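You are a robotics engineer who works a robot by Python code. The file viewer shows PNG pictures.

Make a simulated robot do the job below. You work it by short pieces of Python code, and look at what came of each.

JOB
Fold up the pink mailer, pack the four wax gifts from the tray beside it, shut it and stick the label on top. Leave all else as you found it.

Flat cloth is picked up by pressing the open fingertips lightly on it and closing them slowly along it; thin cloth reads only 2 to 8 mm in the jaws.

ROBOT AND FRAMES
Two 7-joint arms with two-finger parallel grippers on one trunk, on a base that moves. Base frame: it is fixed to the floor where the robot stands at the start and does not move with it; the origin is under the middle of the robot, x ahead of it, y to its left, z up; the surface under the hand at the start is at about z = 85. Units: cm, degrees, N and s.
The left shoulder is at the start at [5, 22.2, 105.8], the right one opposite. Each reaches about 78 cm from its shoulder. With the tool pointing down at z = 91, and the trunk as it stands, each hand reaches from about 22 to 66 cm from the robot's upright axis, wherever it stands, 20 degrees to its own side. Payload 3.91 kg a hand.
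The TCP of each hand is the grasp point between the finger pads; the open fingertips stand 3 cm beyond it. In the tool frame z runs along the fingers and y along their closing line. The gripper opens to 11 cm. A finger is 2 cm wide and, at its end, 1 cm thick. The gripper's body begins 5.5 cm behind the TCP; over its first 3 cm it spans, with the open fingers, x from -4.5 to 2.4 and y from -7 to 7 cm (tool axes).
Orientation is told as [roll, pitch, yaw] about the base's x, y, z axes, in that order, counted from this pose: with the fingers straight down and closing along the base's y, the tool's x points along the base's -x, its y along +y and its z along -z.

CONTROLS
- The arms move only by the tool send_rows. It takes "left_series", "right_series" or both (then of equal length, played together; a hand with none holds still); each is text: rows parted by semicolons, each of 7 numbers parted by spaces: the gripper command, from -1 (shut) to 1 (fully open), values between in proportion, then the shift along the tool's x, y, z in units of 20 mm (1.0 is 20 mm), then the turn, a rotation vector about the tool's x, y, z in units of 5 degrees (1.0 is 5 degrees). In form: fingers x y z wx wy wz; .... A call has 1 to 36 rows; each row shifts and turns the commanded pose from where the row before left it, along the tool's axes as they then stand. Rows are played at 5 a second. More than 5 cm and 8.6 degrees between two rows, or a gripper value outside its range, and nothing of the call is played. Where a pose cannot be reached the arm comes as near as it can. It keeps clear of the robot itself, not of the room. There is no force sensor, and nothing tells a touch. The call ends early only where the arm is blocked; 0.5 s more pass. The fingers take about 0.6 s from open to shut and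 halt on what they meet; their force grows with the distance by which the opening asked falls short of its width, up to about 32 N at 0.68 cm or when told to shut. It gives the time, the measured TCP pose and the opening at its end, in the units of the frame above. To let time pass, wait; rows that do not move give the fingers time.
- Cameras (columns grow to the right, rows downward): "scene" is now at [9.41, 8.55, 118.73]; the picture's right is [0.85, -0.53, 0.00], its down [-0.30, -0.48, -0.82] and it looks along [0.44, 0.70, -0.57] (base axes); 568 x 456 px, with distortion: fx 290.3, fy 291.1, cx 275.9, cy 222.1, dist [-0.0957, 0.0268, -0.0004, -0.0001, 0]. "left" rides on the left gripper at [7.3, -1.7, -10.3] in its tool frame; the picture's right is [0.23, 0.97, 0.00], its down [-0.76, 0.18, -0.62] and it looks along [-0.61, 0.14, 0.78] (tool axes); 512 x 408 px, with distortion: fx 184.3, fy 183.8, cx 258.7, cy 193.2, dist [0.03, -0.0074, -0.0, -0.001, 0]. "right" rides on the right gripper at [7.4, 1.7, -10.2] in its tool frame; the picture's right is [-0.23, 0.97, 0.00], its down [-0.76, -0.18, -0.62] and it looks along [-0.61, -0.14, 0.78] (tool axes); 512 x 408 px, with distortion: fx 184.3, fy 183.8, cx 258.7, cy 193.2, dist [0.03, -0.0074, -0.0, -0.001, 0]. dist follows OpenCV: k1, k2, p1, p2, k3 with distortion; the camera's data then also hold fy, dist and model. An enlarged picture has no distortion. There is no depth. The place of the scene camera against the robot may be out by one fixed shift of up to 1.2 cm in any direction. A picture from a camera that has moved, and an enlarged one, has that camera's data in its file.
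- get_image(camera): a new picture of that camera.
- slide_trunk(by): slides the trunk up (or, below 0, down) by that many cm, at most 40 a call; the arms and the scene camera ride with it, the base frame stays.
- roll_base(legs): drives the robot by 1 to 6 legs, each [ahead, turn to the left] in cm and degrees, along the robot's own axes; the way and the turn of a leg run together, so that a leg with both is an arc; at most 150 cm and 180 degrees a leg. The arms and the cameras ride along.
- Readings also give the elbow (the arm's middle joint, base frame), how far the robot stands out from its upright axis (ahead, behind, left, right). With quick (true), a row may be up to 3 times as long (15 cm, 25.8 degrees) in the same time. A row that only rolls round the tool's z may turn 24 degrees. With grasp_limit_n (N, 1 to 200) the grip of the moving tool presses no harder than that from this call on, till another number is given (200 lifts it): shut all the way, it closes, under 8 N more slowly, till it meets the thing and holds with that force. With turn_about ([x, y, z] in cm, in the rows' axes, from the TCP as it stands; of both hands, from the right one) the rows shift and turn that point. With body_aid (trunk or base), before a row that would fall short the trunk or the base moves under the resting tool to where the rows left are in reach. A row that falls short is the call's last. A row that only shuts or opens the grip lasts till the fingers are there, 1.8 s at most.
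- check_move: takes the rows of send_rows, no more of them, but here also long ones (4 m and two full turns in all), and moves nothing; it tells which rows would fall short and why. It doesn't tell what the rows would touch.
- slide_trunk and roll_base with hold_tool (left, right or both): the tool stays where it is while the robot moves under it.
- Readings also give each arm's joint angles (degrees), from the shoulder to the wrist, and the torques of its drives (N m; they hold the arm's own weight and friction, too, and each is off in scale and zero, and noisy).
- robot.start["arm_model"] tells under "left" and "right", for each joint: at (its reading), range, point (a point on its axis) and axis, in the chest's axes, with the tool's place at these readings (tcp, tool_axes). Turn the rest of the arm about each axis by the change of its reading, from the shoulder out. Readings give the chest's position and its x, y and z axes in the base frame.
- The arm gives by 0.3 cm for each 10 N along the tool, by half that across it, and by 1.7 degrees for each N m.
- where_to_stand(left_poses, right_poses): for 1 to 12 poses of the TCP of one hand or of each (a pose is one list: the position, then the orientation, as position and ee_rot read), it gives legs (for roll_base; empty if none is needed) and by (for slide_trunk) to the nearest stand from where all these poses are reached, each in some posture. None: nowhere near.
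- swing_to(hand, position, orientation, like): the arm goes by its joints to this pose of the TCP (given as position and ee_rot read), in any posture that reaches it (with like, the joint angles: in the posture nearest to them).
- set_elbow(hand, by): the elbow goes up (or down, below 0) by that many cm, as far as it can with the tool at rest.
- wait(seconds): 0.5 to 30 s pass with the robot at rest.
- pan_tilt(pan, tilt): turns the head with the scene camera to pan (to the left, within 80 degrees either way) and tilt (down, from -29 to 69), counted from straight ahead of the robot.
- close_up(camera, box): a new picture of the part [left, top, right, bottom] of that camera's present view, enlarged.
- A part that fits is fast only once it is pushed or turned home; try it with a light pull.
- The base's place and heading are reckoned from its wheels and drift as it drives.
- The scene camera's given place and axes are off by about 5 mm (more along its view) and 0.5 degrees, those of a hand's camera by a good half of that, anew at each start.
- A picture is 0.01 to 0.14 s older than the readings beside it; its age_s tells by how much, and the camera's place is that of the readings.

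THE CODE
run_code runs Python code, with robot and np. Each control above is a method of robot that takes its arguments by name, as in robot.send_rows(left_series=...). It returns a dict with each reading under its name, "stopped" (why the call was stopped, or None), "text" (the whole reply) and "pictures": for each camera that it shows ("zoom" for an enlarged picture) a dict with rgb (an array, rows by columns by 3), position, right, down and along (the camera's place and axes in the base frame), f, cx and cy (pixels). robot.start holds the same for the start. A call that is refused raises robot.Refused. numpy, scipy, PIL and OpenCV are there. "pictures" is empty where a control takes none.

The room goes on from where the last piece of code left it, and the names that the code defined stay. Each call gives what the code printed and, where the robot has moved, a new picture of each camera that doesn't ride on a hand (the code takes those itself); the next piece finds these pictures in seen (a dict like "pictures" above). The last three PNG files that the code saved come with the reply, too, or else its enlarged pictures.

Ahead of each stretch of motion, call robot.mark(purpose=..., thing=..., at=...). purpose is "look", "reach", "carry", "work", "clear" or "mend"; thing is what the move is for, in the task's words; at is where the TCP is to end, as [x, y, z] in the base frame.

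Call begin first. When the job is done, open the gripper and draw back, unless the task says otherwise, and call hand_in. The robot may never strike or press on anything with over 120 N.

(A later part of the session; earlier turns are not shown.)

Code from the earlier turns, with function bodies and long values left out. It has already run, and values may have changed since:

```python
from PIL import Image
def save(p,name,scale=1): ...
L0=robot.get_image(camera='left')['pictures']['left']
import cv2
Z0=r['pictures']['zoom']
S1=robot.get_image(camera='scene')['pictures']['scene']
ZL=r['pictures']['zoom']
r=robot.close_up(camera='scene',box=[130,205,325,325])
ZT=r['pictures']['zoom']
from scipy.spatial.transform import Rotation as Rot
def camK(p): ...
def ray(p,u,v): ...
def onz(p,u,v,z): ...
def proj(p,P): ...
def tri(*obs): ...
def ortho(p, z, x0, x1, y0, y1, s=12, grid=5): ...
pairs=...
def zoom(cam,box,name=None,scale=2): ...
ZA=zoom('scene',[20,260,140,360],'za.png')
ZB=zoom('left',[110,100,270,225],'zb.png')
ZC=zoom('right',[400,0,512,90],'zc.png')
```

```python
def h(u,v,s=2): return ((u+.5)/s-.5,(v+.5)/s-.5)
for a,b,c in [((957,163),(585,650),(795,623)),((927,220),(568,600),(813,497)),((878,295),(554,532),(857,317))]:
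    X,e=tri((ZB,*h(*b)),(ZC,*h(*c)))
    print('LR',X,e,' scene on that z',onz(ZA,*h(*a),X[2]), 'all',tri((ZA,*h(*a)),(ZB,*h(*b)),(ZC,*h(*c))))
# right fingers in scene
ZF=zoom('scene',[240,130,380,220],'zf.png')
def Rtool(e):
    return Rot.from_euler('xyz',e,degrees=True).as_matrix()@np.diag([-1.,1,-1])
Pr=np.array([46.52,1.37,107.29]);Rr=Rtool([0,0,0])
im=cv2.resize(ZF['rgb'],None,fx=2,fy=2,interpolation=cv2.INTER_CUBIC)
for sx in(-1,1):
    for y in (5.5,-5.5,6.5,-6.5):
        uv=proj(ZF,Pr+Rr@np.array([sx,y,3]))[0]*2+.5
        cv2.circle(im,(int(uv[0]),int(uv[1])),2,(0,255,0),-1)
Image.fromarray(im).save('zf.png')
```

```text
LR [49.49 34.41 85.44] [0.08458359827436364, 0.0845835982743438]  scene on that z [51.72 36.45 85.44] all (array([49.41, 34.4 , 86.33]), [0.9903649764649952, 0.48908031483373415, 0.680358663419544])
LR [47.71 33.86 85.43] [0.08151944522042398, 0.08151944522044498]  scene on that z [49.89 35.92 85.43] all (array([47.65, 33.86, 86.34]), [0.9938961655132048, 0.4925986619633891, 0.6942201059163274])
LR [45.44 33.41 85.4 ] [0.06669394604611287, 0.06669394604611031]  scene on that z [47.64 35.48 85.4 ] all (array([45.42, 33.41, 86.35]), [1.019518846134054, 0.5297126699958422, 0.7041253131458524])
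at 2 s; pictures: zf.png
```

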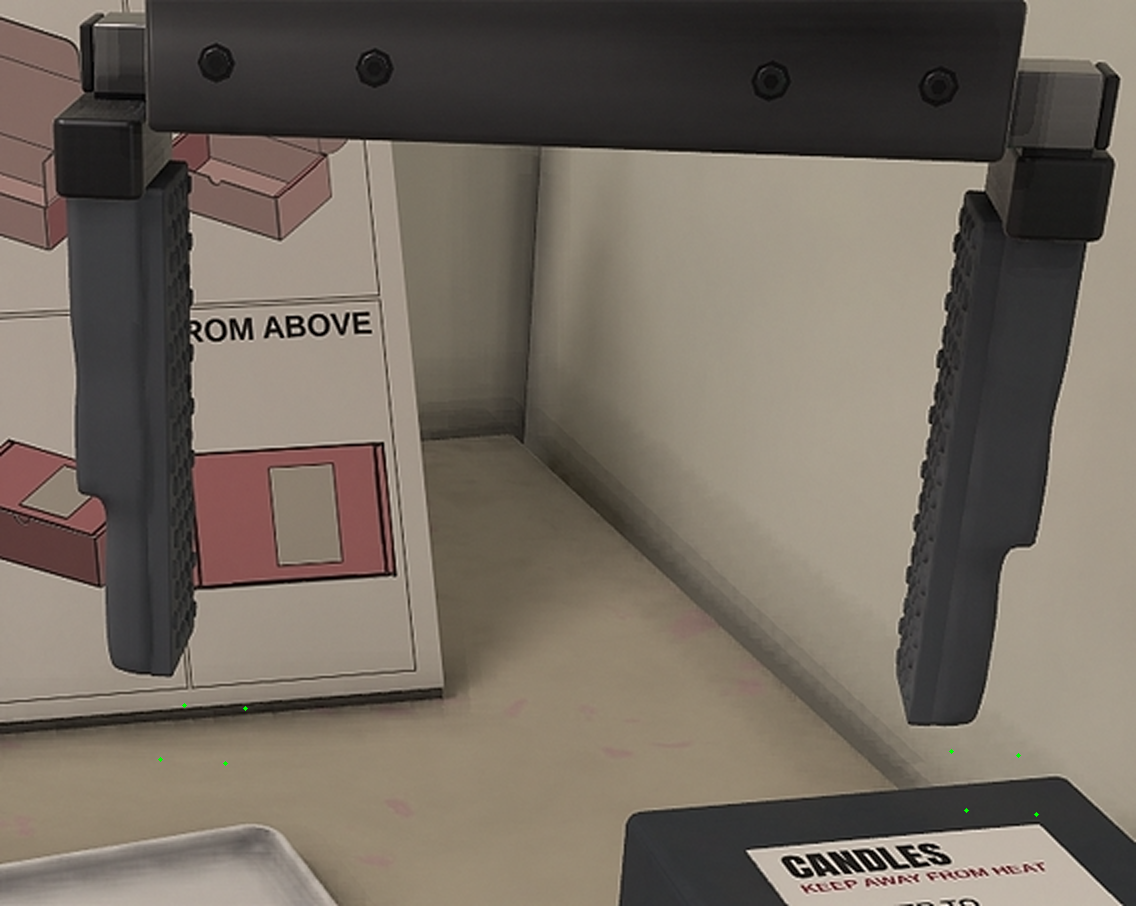

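```python
ZLg=zoom('left',[90,110,430,300],'a.png',2)
ZRg=zoom('right',[90,110,430,300],'b.png',2)
ZS=zoom('scene',[0,200,130,300],'c.png',2)
```

```text
at 2 s; pictures: a.png, b.png, c.png
```

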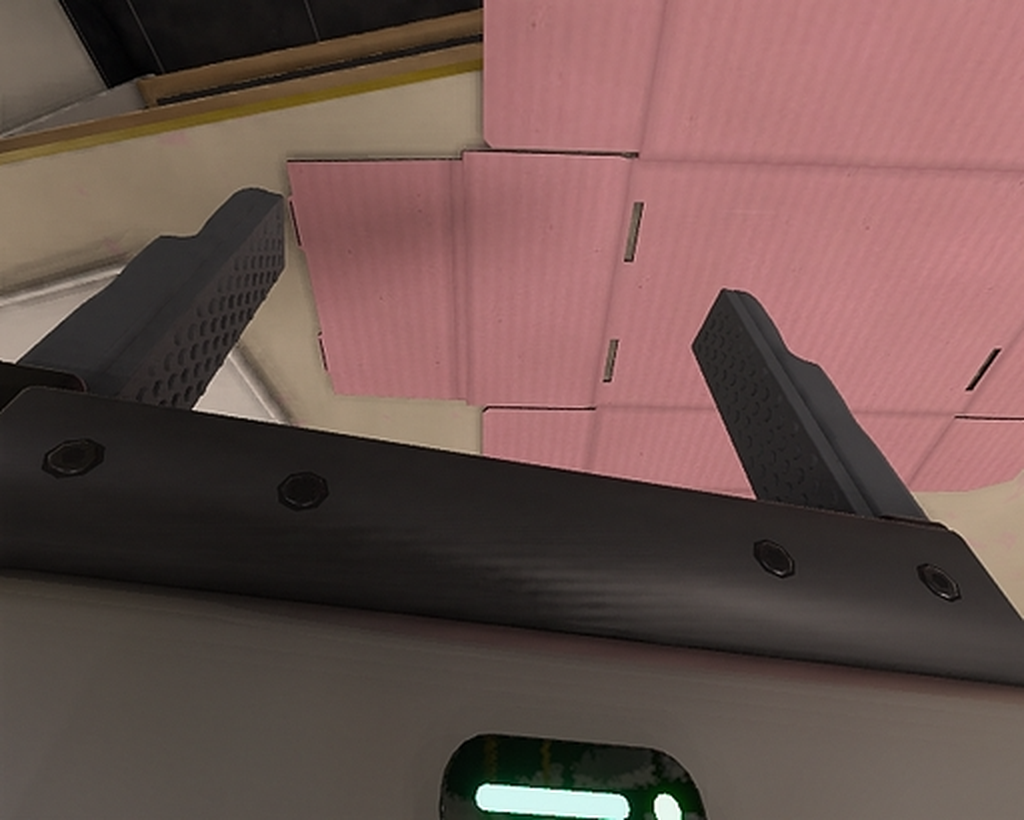

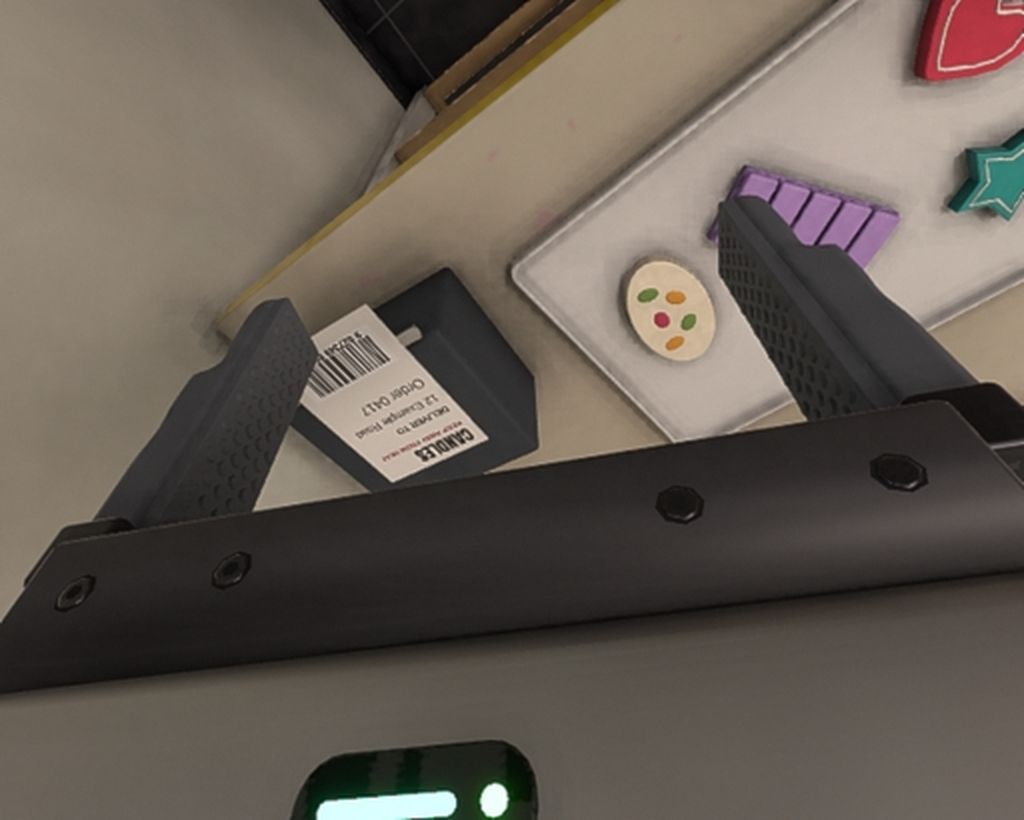

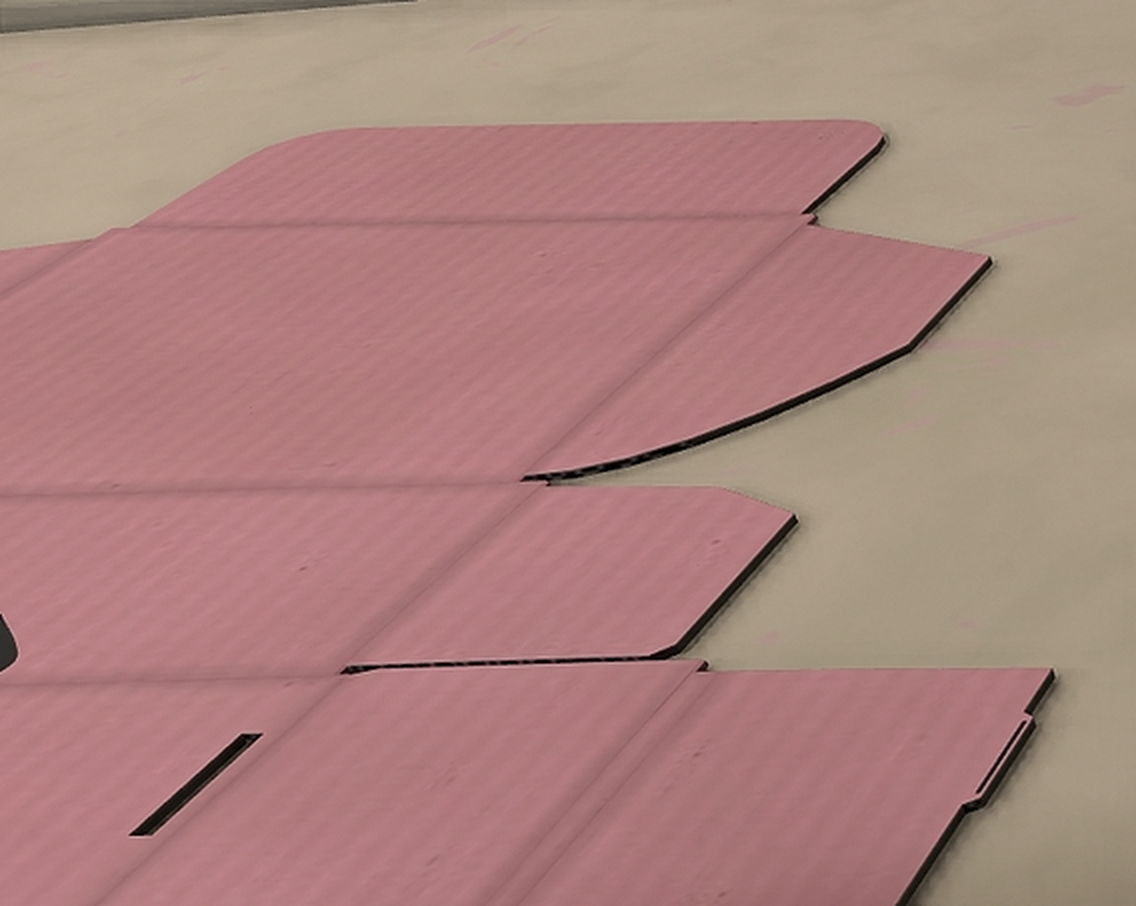

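```python
from scipy.optimize import least_squares
CAL={'scene':np.zeros(9),'left':np.zeros(9),'right':np.zeros(9)}
def fix(p,cam,c=None,heading=0.):
    c=CAL[cam] if c is None else c
    q=dict(p);Rm=np.array([p['right'],p['down'],p['along']],float)
    U,_,Vt=np.linalg.svd(Rm);Rm=U@Vt
    q['position']=np.array(p['position'],float)+Rm.T@c[:3]+Rot.from_euler('z',heading,degrees=True).apply(c[6:9])
    R2=Rot.from_rotvec(np.radians(c[3:6])).as_matrix()@Rm
    q['right'],q['down'],q['along']=R2
    return q
PL0=(np.array([32.05,41.3,101.91]),Rtool([0.03,-0.08,0]));PR0=(np.array([46.52,1.37,107.29]),Rtool([0,0,0]))
# tool obs: (pic,cam,pose,name,u,v)
TO=[]
for n,uv in zip(['s-2','s-1','s+1','s+2','f-+','f--','f++','f+-'],[(74,592),(231,569),(679,504),(899,472),(288,298),(318,355),(719,205),(720,272)]): TO.append((ZRg,'right',PR0,n,uv,0))
for n,uv in zip(['s-2','s-1','s+1','s+2','f-+','f--','f++','f+-'],[(73,457),(303,490),(774,558),(939,581),(282,195),(283,262),(724,289),(693,346)]): TO.append((ZLg,'left',PL0,n,uv,0))
for n,uv in zip(['s+2','s+1','s-1','s-2','f++','f-+'],[(216,62),(374,67),(771,80),(938,86),(172,675),(911,723)]): TO.append((ZF,'scene',PR0,n,uv,0))
for n,uv in zip(['s-2','s-1','s+1'],[(644,71),(602,53),(514,17)]): TO.append((Z0,'scene',PL0,n,uv,0))
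WO={ # name:(plane?,[(pic,cam,uv,heading)])
'ib':(1,[(ZA,'scene',(957,163)),(ZB,'left',(585,650)),(ZC,'right',(795,623)),(Z0,'scene',(1031,568))]),
't1':(1,[(ZA,'scene',(927,220)),(ZB,'left',(568,600)),(ZC,'right',(813,497))]),
't2':(1,[(ZA,'scene',(878,295)),(ZB,'left',(554,532)),(ZC,'right',(857,317))]),
't3':(1,[(ZA,'scene',(728,520)),(ZB,'left',(511,336))]),
't4':(1,[(ZA,'scene',(661,625)),(ZB,'left',(492,241))]),
'if':(1,[(ZA,'scene',(588,720)),(ZB,'left',(484,157)),(Z0,'scene',(835,718))]),
'sl1':(1,[(Z0,'scene',(556,520)),(ZLg,'left',(638,203))]),
'sl2':(1,[(Z0,'scene',(603,495)),(ZLg,'left',(629,261))]),
'sl3':(1,[(Z0,'scene',(677,457)),(ZLg,'left',(614,340))]),
'sl4':(1,[(Z0,'scene',(717,436)),(ZLg,'left',(608,381))]),
'sl5':(1,[(Z0,'scene',(399,314)),(ZLg,'left',(997,350))]),
'sl6':(1,[(Z0,'scene',(437,299)),(ZLg,'left',(969,390))]),
'l1':(0,[(ZL,'scene',(567,560)),(ZRg,'right',(367,304))]),
'l2':(0,[(ZL,'scene',(298,202)),(ZRg,'right',(488,438))]),
'l3':(0,[(ZL,'scene',(682,168)),(ZRg,'right',(392,481))]),
'o1':(0,[(ZT,'scene',(820,364)),(ZRg,'right',(662,320))]),
'o2':(0,[(ZT,'scene',(831,400)),(ZRg,'right',(648,295))]),
'o3':(0,[(ZT,'scene',(809,331)),(ZRg,'right',(675,343))]),
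}
def toolpt(n,g):
    if n[0]=='s': return np.array([g[0],(1 if n[1]=='+' else -1)*g[int(n[2])],g[3]])
    return np.array([(1 if n[2]=='+' else -1)*g[4],(1 if n[1]=='+' else -1)*g[5],g[6]])
def ba(TO,WO,verbose=True):
    names=list(WO)
    X0=np.concatenate([tri(*[(fix(o[0],o[1],None,o[3] if len(o)>3 else 0),*h(*o[2])) for o in WO[n][1]])[0] for n in names])
    x0=np.concatenate([CAL['scene'],CAL['left'][:6],CAL['right'][:6],[2.3,3,5.5,-6.5,1,5.5,3],[85.4],X0])
    def unpack(x): return {'scene':x[:9],'left':np.r_[x[9:15],0,0,0],'right':np.r_[x[15:21],0,0,0]},x[21:28],x[28],x[29:].reshape(-1,3)
    def res(x):
        C,g,z0,X=unpack(x);r=[]
        for p,cam,(P,R_),n,uv,hd in TO:
            r+=list((proj(fix(p,cam,C[cam],hd),P+R_@toolpt(n,g))[0]-h(*uv))/(1.0 if cam!='scene' else 1.5))
        for i,n in enumerate(names):
            for o in WO[n][1]:
                r+=list((proj(fix(o[0],o[1],C[o[1]],o[3] if len(o)>3 else 0),X[i])[0]-h(*o[2]))/1.0)
            if WO[n][0]: r.append((X[i,2]-z0)/0.02)
        r+=list(x[:3]/0.35)+list(x[3:6]/0.35)+list(x[6:9]/0.7)+list(x[9:12]/.2)+list(x[12:15]/.2)+list(x[15:18]/.2)+list(x[18:21]/.2)
        r+=[(g[4]-1)/.1,(g[5]-5.5)/.1,(g[6]-3)/.05]
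        return np.array(r)
    s=least_squares(res,x0)
    C,g,z0,X=unpack(s.x)
    cov=np.linalg.inv(s.jac.T@s.jac)
    if verbose: print(C,g,z0,'sd z0',cov[28,28]**.5,'rms',np.sqrt(np.mean(s.fun**2)),'max',abs(s.fun).max())
    return C,g,z0,dict(zip(names,X))
C,g,z0,X=ba(TO,WO);CAL.update(C)
for k in X:print(k,X[k])
Image.fromarray(ortho(fix(Z0,'scene'),z0,15,80,25,95,s=14)).save('o1.png')
Image.fromarray(ortho(fix(S1,'scene'),85.1,25,100,-35,50)).save('o3.png')
```

```text
{'scene': array([ 0.  ,  0.45, -0.44,  0.18, -0.22,  0.28, -0.4 , -0.69, -0.58]), 'left': array([ 0.06,  0.05,  0.43, -0.09,  0.24, -0.  ,  0.  ,  0.  ,  0.  ]), 'right': array([ 0.07, -0.03,  0.08,  0.03,  0.09, -0.22,  0.  ,  0.  ,  0.  ])} [ 2.35  2.51  4.58 -6.46  0.93  5.62  2.97] 85.34010565651543 sd z0 0.09828298289346704 rms 0.43696115650950934 max 2.130719151744358
ib [49.63 34.44 85.34]
t1 [47.85 33.9  85.34]
t2 [45.59 33.44 85.34]
t3 [39.93 32.34 85.35]
t4 [37.67 31.88 85.34]
if [35.79 31.7  85.34]
sl1 [33.97 48.28 85.34]
sl2 [36.96 48.94 85.34]
sl3 [41.9  49.88 85.34]
sl4 [44.84 50.52 85.34]
sl5 [37.52 71.75 85.34]
sl6 [40.45 72.38 85.34]
l1 [52.56 -7.23 92.46]
l2 [63.26 -3.56 92.55]
l3 [ 65.62 -10.73  92.59]
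o1 [61.23  8.46 86.57]
o2 [59.16  7.74 86.54]
o3 [63.27  9.19 86.59]
at 2 s; pictures: o1.png, o3.png
```

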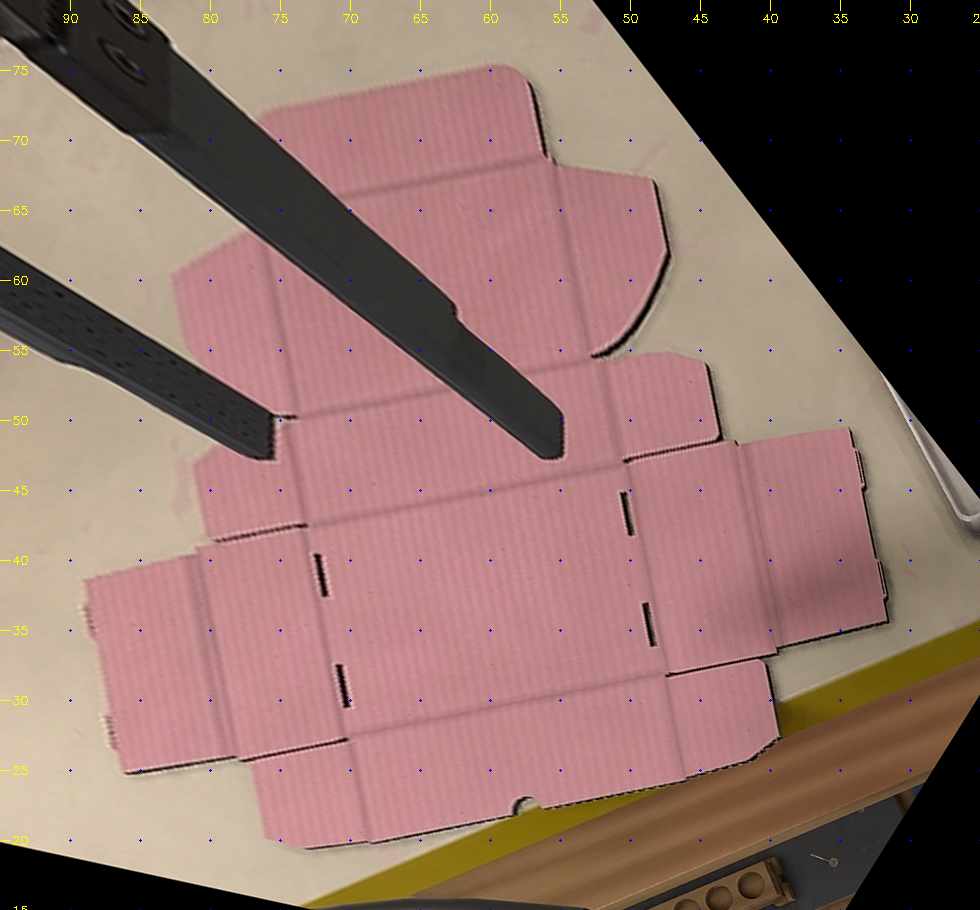

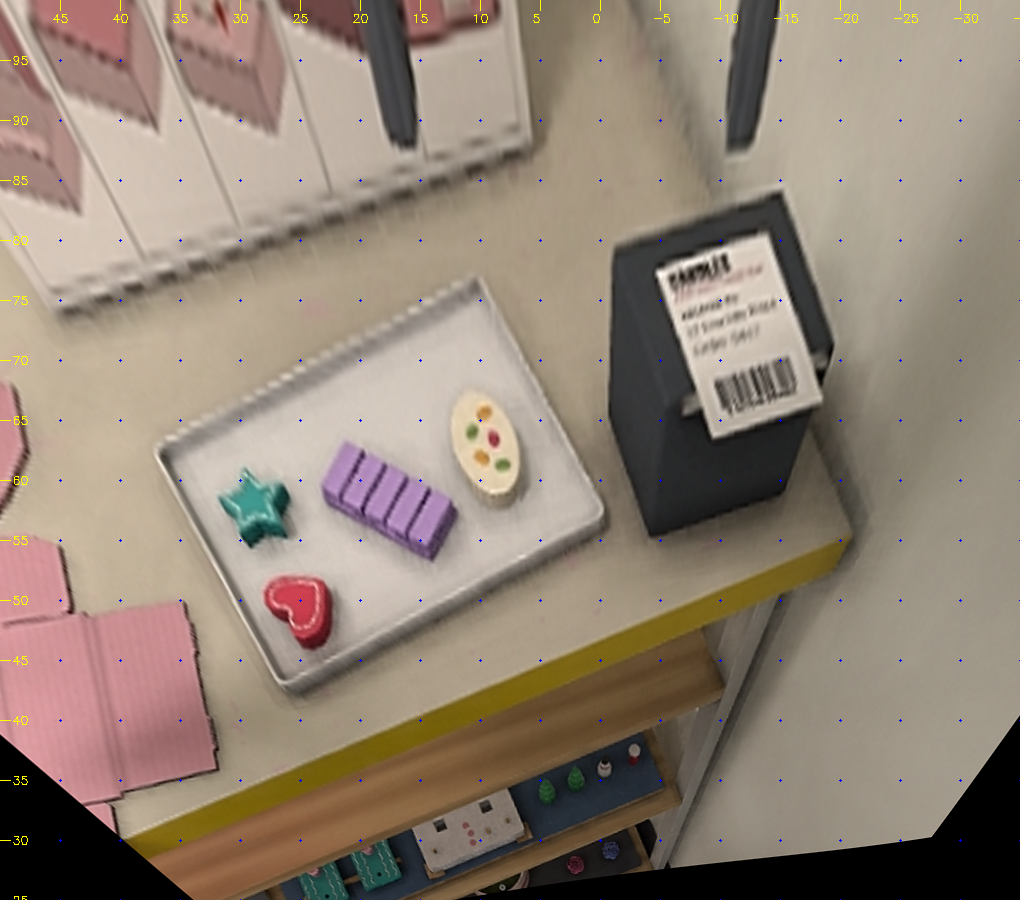

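```python
robot.mark(purpose='look',thing='way along the bench',at=[32.05,41.3,101.9])
r=robot.pan_tilt(pan=80,tilt=35)
S2=robot.get_image(camera='scene')['pictures']['scene']
save(robot.get_image(camera='left')['pictures']['left'],'l.png',1)
```

```text
at 3 s; pictures: scene, l.png
```

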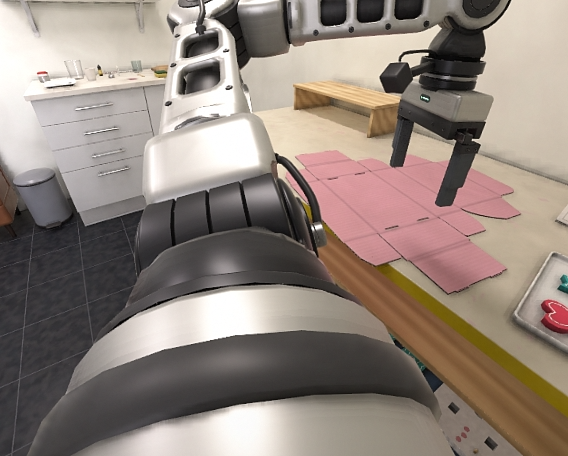

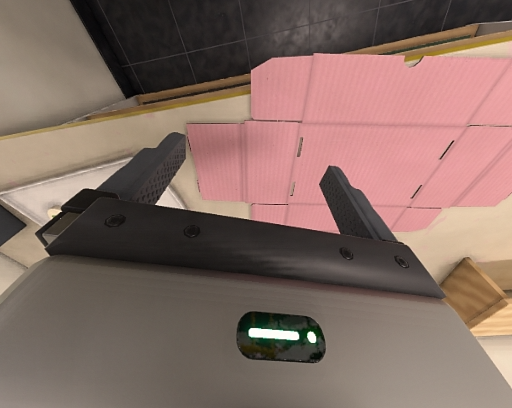

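```python
from scipy.spatial.transform import Slerp
def Rz(a): return Rot.from_euler('z',a,degrees=True).as_matrix()
def Ry(a): return Rot.from_euler('y',a,degrees=True).as_matrix()
def Rx(a): return Rot.from_euler('x',a,degrees=True).as_matrix()
D0=np.diag([-1.,1,-1])
def eul(R): return Rot.from_matrix(R@D0).as_euler('xyz',degrees=True)
LAST=r
CMD={'left':[np.array(r['left_position']),Rtool(r['left_ee_rot']),1.0],'right':[np.array(r['right_position']),Rtool(r['right_ee_rot']),1.0]}
def gcmd(cm): return float(np.clip(cm/5.5-1,-1,1))
def torows(start,poses):
    p,R=start[0].copy(),start[1].copy();out=[]
    for q,Q,gv in poses:
        d=R.T@(np.array(q)-p)/2; w=np.degrees(Rot.from_matrix(R.T@Q).as_rotvec())/5
        out.append('%.4f %.4f %.4f %.4f %.4f %.4f %.4f'%(gv,*d,*w));p,R=np.array(q,float),Q
    return '; '.join(out)
def chk(hand,poses):
    return robot.check_move(**{hand+'_series':torows(CMD[hand],poses)})['text']
AM=robot.start['arm_model']
def fk(hand,q):
    m=AM[hand];T=np.eye(4);pts=[]
    for i in range(7):
        a=np.array(m['axis'][i]);a/=np.linalg.norm(a);p=np.array(m['point'][i])
        pts.append((T@np.r_[p,1])[:3])
        R=Rot.from_rotvec(a*np.radians(q[i]-m['at'][i])).as_matrix()
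        M=np.eye(4);M[:3,:3]=R;M[:3,3]=p-R@p;T=T@M
    return (T@np.r_[m['tcp'],1])[:3],T[:3,:3]@np.array(m['tool_axes']).T,np.array(pts)
def ik(hand,p,R,q0,chest=(0,0,105.8)):
    lo,hi=np.array(AM[hand]['range']).T
    def f(q):
        a,B,_=fk(hand,q);return np.r_[(a+chest-p),np.degrees(Rot.from_matrix(B.T@R).as_rotvec())*.3,(q-q0)*0.002]
    s=least_squares(f,np.clip(q0,lo+1,hi-1),bounds=(lo,hi));return s.x,np.linalg.norm(s.fun[:6])
Dd=46
def hp(xb,yb,z): return np.array([Dd+xb,yb,85+z])
print('L hold',chk('left',[(hp(-1,6,8),D0,-1),(hp(-1,6,3.3),D0,-1)]))
for yaw in (0,30,50):
  for pit in (45,60):
    R=Rz(yaw)@Ry(-pit)@D0
    print('R front',yaw,pit,chk('right',[(hp(-20,-12,8),R,-1),(hp(-16,-10,0),R,-1),(hp(-13,-9,6),R,-1),(hp(-7,-9,7),R,-1)]))
print('R ear',chk('right',[(hp(11,-14,12),D0,1),(hp(11,-14,3),D0,1)]))
print('R side',chk('right',[(hp(0,-22,12),D0,1),(hp(0,-22,3),D0,1),(hp(0,-8,18),D0,1),(hp(0,-11,4),D0,1)]))
print('L side',chk('left',[(hp(0,22,12),D0,1),(hp(0,22,3),D0,1),(hp(0,8,18),D0,1),(hp(0,11,4),D0,1)]))
```

```text
L hold left hand would fall short: row 1, 2 (row 1: joint 1, 2 at its end (1 is at the shoulder); short by 6.2 cm and 0.0 degrees; the last pose is in reach with the trunk moved by 10.0 cm; with body_aid the robot looks for a place from which the rows are in reach)
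R front 0 45 right hand would fall short: row 1, 2, 3 (row 1: joint 4 at its end (1 is at the shoulder); short by 7.4 cm and 12.0 degrees; another posture of the arm reaches the last pose; with body_aid the robot looks for a place from which the rows are in reach)
R front 0 60 right hand would fall short: row 1, 2, 3, 4 (row 1: joint 4 at its end (1 is at the shoulder); short by 9.2 cm and 19.0 degrees; another posture of the arm reaches the last pose; with body_aid the robot looks for a place from which the rows are in reach)
R front 30 45 right hand would fall short: row 1, 2, 3, 4 (row 1: joint 4 at its end (1 is at the shoulder); short by 8.5 cm and 16.0 degrees; another posture of the arm reaches the last pose; with body_aid the robot looks for a place from which the rows are in reach)
R front 30 60 right hand would fall short: row 1, 2, 3, 4 (row 1: joint 4 at its end (1 is at the shoulder); short by 10.5 cm and 25.0 degrees; the last pose is in reach with the trunk moved by 5.0 cm; with body_aid the robot looks for a place from which the rows are in reach)
R front 50 45 right hand would fall short: row 1, 2, 3 (row 1: joint 4 at its end (1 is at the shoulder); short by 8.2 cm and 19.0 degrees; another posture of the arm reaches the last pose; with body_aid the robot looks for a place from which the rows are in reach)
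R front 50 60 right hand would fall short: row 1, 2, 3, 4 (row 1: joint 4 at its end (1 is at the shoulder); short by 10.4 cm and 28.0 degrees; another posture of the arm reaches the last pose; with body_aid the robot looks for a place from which the rows are in reach)
R ear every row is in reach
R side every row is in reach
L side left hand would fall short: row 3, 4 (row 3: joint 1, 2 at its end (1 is at the shoulder); short by 8.0 cm and 0.0 degrees; the last pose is in reach with the trunk moved by 10.0 cm; with body_aid the robot looks for a place from which the rows are in reach)
at 3 s; pictures: scene
```

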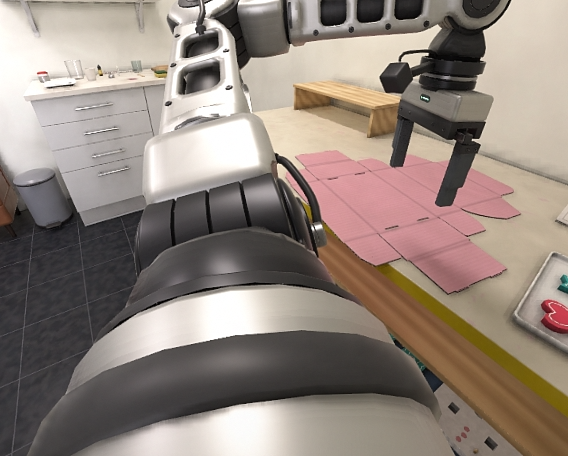

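```python
robot.mark(purpose='reach',thing='pink mailer',at=[36,66,100])
r=robot.slide_trunk(by=14,hold_tool='both');print(r['text'])
def sync(r,hands=('left','right')):
    global LAST
    LAST=r
    for hd in hands:
        CMD[hd][0]=np.array(r[hd+'_position'],float);CMD[hd][1]=Rtool(r[hd+'_ee_rot'])
sync(r)
print('L hold',chk('left',[(hp(-1,6,8),D0,-1),(hp(-1,6,3.3),D0,-1)]))
for yaw in (0,30,50):
  for pit in (35,50):
    R=Rz(yaw)@Ry(-pit)@D0
    print('R front',yaw,pit,chk('right',[(hp(-19,-12,8),R,-1),(hp(-16,-10,0),R,-1),(hp(-13,-9,6),R,-1),(hp(-7,-9,7),R,-1)]))
print('R ear',chk('right',[(hp(11,-14,12),D0,1),(hp(11,-14,3),D0,1)]))
print('R side',chk('right',[(hp(0,-22,12),D0,1),(hp(0,-22,3),D0,1),(hp(0,-8,18),D0,1),(hp(0,-11,4),D0,1)]))
print('L side',chk('left',[(hp(0,22,12),D0,1),(hp(0,22,3),D0,1),(hp(0,8,18),D0,1),(hp(0,11,4),D0,1)]))
```

```text
t: 6.2
left_position: [32.05, 41.29, 101.86]
left_ee_rot: [0.0, 0.0, 0.0]
left_opening: 10.99
left_joint angles: [14.3, 102.2, -19.4, 119.0, 98.1, -80.2, 24.7]
left_joint torques: [4.91, 9.83, 5.8, -0.7, 0.15, -0.04, -0.18]
left_elbow: [5.34, 51.38, 125.49]
right_position: [46.52, 1.36, 107.27]
right_ee_rot: [0.0, 0.0, 0.0]
right_opening: 11.01
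right_joint angles: [93.7, 8.3, -82.4, 77.4, -88.2, 98.7, -110.5]
right_joint torques: [13.63, 0.2, 6.84, -0.29, 0.13, 0.05, 0.05]
right_elbow: [34.65, -24.68, 121.83]
trunk travel left (down, up): [-44.0, 4.2]
robot x, y, heading: [-0.01, 0.12, 0.0]
stands out: [51.0, 29.3, 58.0, 30.8]
chest position: [-0.09, 0.11, 119.48]
chest axes: [[1.0, 0.0, 0.0001], [0.0, 1.0, 0.0], [-0.0001, 0.0, 1.0]]
head pan, tilt: [79.9, 35.0]
L hold left hand would fall short: row 1, 2 (row 1: the arm would meet the other arm; short by 6.0 cm and 0.0 degrees; no clear posture reaches the last pose from here; it does with the base 10.0 cm ahead and 0.0 to the left; it does with the tool turned by [11.0, -11.0, 0.0] degrees about the base axes; with body_aid the robot looks for a place from which the rows are in reach)
R front 0 35 right hand would fall short: row 1 (row 1: joint 4 at its end (1 is at the shoulder); short by 4.7 cm and 6.0 degrees; another posture of the arm reaches the last pose; with body_aid the robot looks for a place from which the rows are in reach)
R front 0 50 right hand would fall short: row 1, 2 (row 1: joint 4 at its end (1 is at the shoulder); short by 6.7 cm and 12.0 degrees; another posture of the arm reaches the last pose; with body_aid the robot looks for a place from which the rows are in reach)
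R front 30 35 right hand would fall short: row 1, 2 (row 1: joint 4 at its end (1 is at the shoulder); short by 6.3 cm and 11.0 degrees; another posture of the arm reaches the last pose; with body_aid the robot looks for a place from which the rows are in reach)
R front 30 50 right hand would fall short: row 1, 2, 3, 4 (row 1: joint 4 at its end (1 is at the shoulder); short by 8.7 cm and 19.0 degrees; another posture of the arm reaches the last pose; with body_aid the robot looks for a place from which the rows are in reach)
R front 50 35 right hand would fall short: row 1 (row 1: joint 4 at its end (1 is at the shoulder); short by 5.7 cm and 13.0 degrees; another posture of the arm reaches the last pose; with body_aid the robot looks for a place from which the rows are in reach)
R front 50 50 right hand would fall short: row 1, 2 (row 1: joint 4 at its end (1 is at the shoulder); short by 8.3 cm and 20.0 degrees; another posture of the arm reaches the last pose; with body_aid the robot looks for a place from which the rows are in reach)
R ear every row is in reach
R side every row is in reach
L side left hand would fall short: row 3, 4 (row 3: the arm would meet the other arm; short by 6.0 cm and 0.0 degrees; the last pose is in reach with the trunk moved by -15.0 cm; with body_aid the robot looks for a place from which the rows are in reach)
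at 6 s; pictures: scene
```

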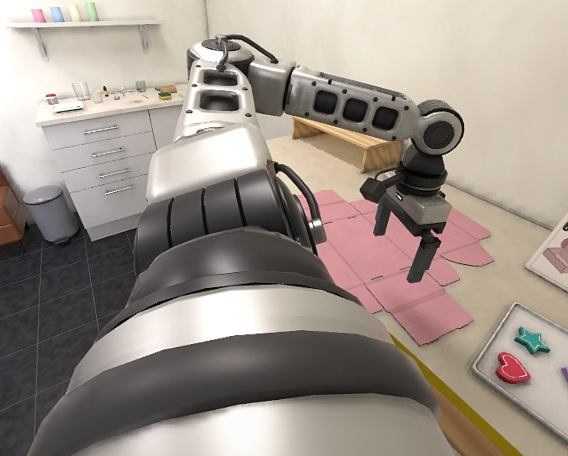

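```python
robot.mark(purpose='reach',thing='pink mailer',at=[12,97,102])
r=robot.set_elbow(hand='left',by=-14);print(r['left_joint angles'],r['left_elbow'],r['stopped'])
Dd=49
goal=np.array([37.2,60.3])-Dd*np.array([np.cos(np.radians(11.3)),np.sin(np.radians(11.3))])
d=goal-np.array([-0.01,0.12]);a=np.degrees(np.arctan2(d[1],d[0]));print(goal,a,np.linalg.norm(d))
r=robot.roll_base(legs=[[0,float(a)],[float(np.linalg.norm(d)),0],[0,float(11.3-a)]]);print(r['text'])
r=robot.pan_tilt(pan=0,tilt=50);sync(r)
S3=robot.get_image(camera='scene')['pictures']['scene']
R3=robot.get_image(camera='right')['pictures']['right'];save(R3,'r.png',2)
L3=robot.get_image(camera='left')['pictures']['left'];save(L3,'l.png',1)
```

```text
[70.2, 93.5, -68.1, 118.9, 92.0, -91.4, 25.7] [5.25, 52.04, 120.22] None
[-10.85  50.7 ] 102.09674828919628 51.72723538240421
t: 21.4
left_position: [14.55, 98.02, 101.91]
left_ee_rot: [0.0, 0.0, 10.4]
left_opening: 10.99
left_joint angles: [70.0, 93.6, -67.9, 118.9, 92.0, -91.3, 25.7]
left_joint torques: [4.02, 4.23, 5.51, -0.12, 0.07, 0.11, -0.18]
left_elbow: [-13.82, 103.8, 120.12]
right_position: [35.84, 61.18, 107.21]
right_ee_rot: [0.0, 0.1, 10.2]
right_opening: 11.01
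right_joint angles: [93.8, 8.2, -82.3, 77.2, -88.1, 98.8, -110.6]
right_joint torques: [13.75, 0.26, 6.47, -0.1, 0.06, 0.02, 0.08]
right_elbow: [28.87, 33.47, 121.93]
trunk travel left (down, up): [-43.7, 4.5]
robot x, y, heading: [-9.86, 51.38, 10.3]
stands out: [51.0, 29.3, 58.0, 30.7]
chest position: [-9.77, 51.66, 119.61]
chest axes: [[0.984, 0.1783, 0.0001], [-0.1783, 0.984, -0.0002], [-0.0001, 0.0002, 1.0]]
head pan, tilt: [79.9, 35.0]
at 23 s; pictures: scene, r.png, l.png
```

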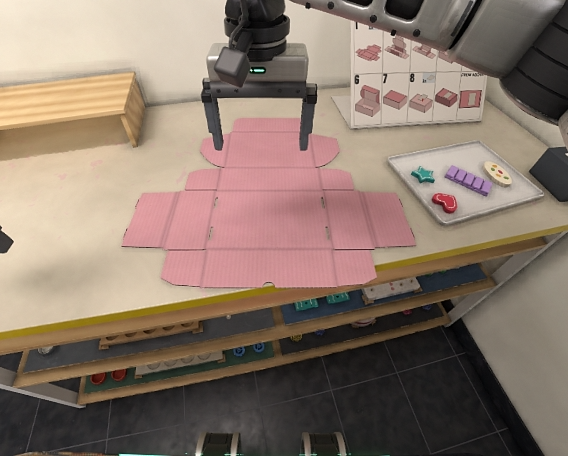

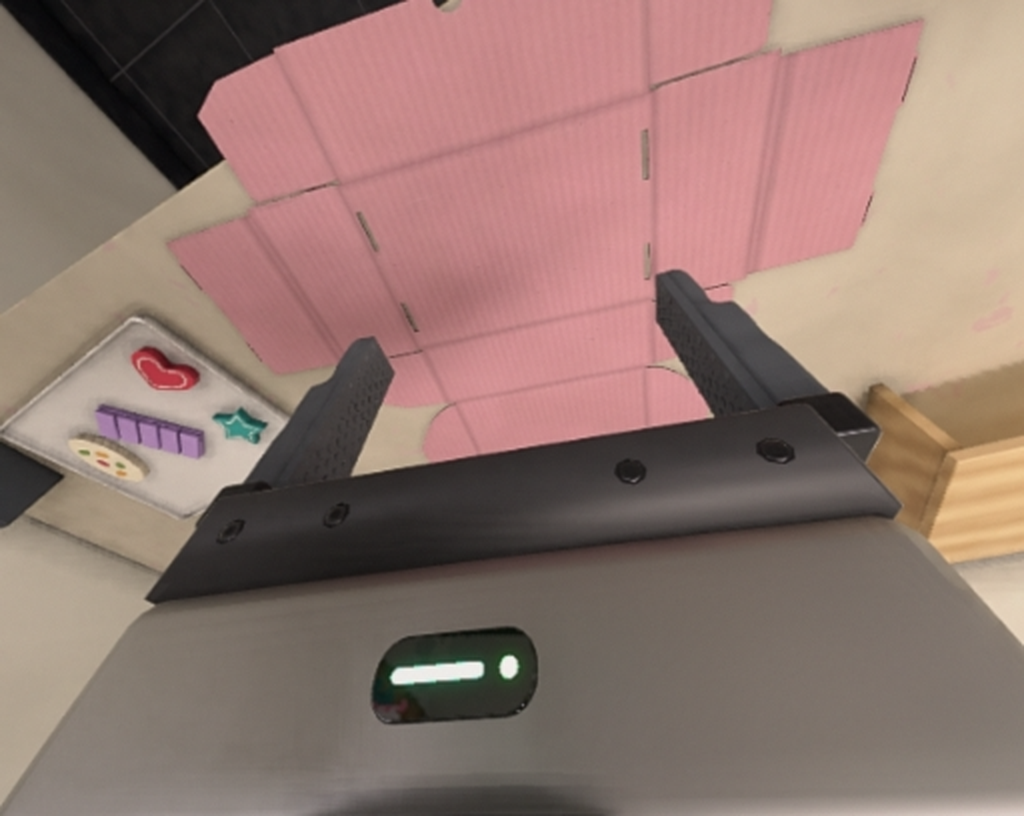

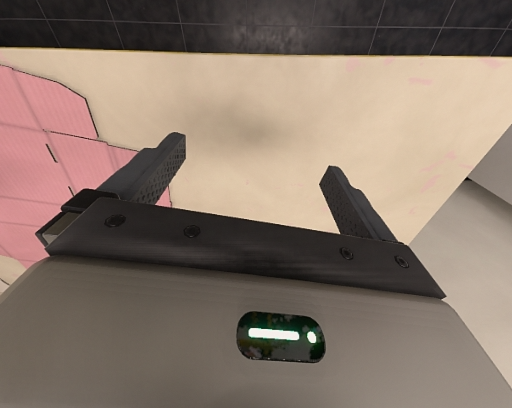

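```python
HD=10.3
PR1=(np.array(r['right_position']),Rtool(r['right_ee_rot']));PL1=(np.array(r['left_position']),Rtool(r['left_ee_rot']))
Z1=zoom('scene',[115,165,275,295],'a.png');Z2=zoom('scene',[262,165,422,295],'b.png');Z3=zoom('scene',[185,60,355,196],'c.png')
Z4=zoom('right',[70,0,290,200]);Z5=zoom('right',[260,0,480,200])
```

```text
at 23 s; pictures: a.png, b.png, c.png
```

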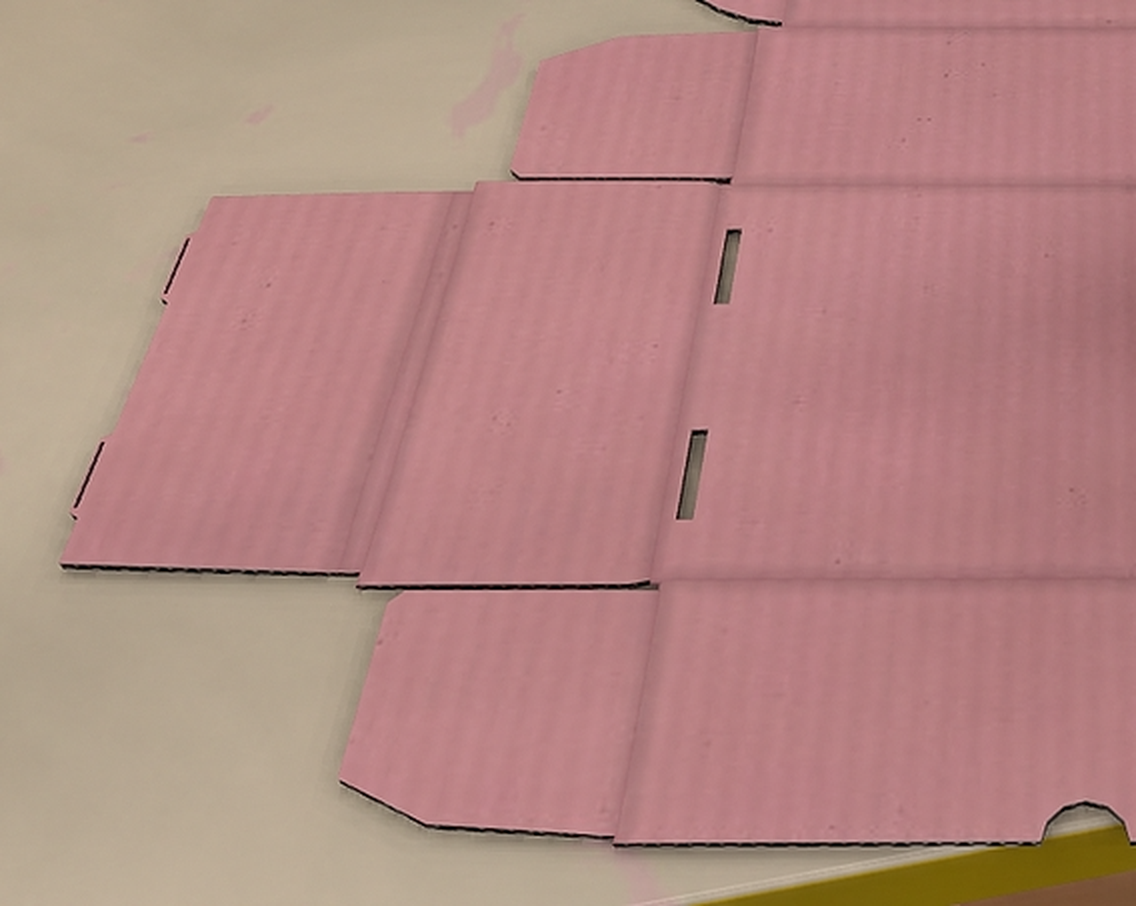

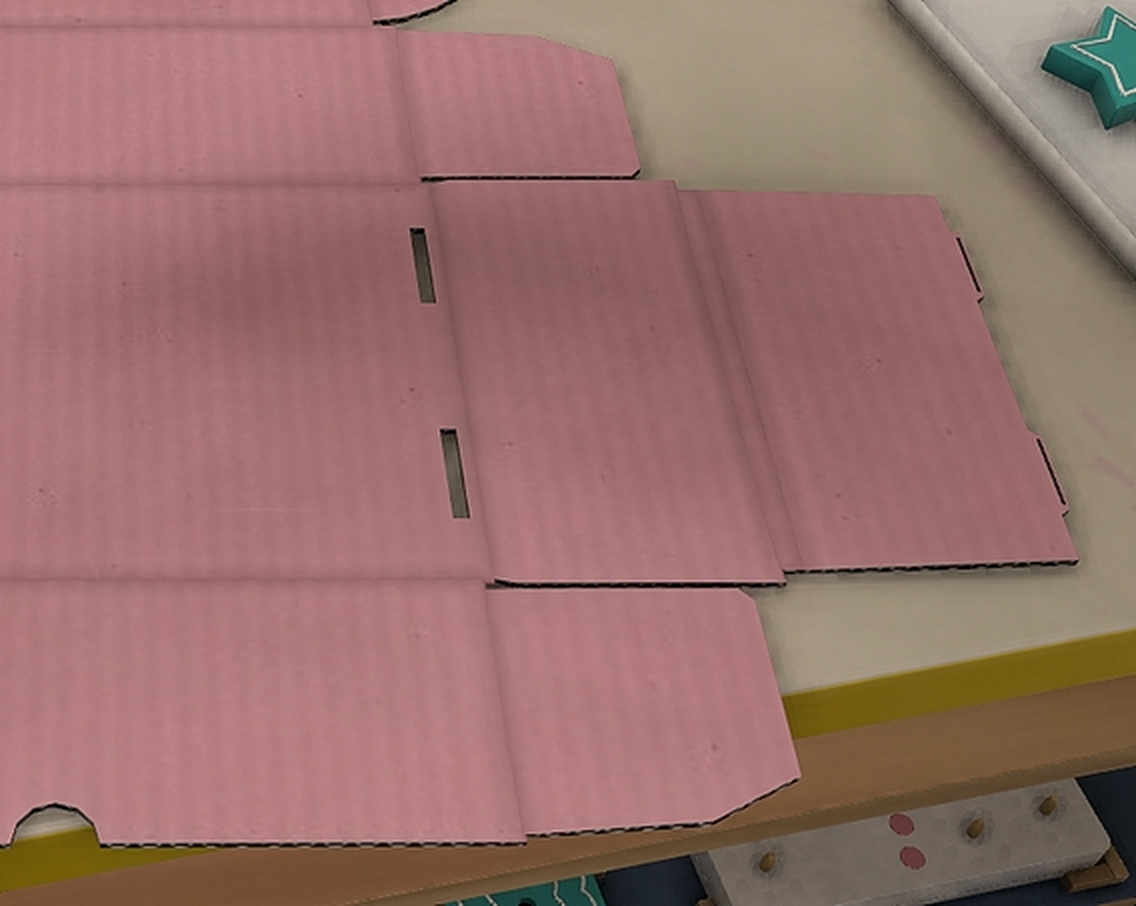

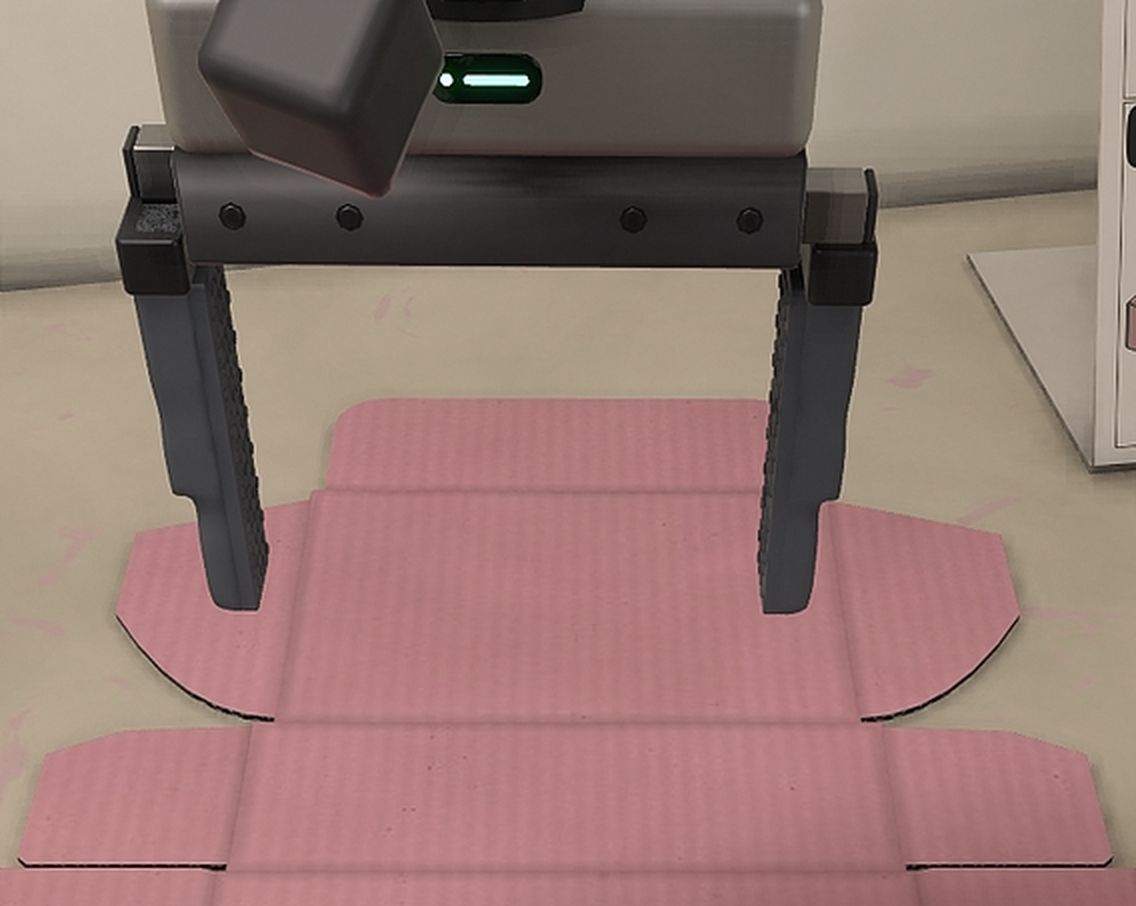

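```python
save(Z4,'a.png',2);save(Z5,'b.png',2)
Z6=zoom('left',[0,50,150,200],'c.png')
```

```text
at 23 s; pictures: a.png, b.png, c.png
```

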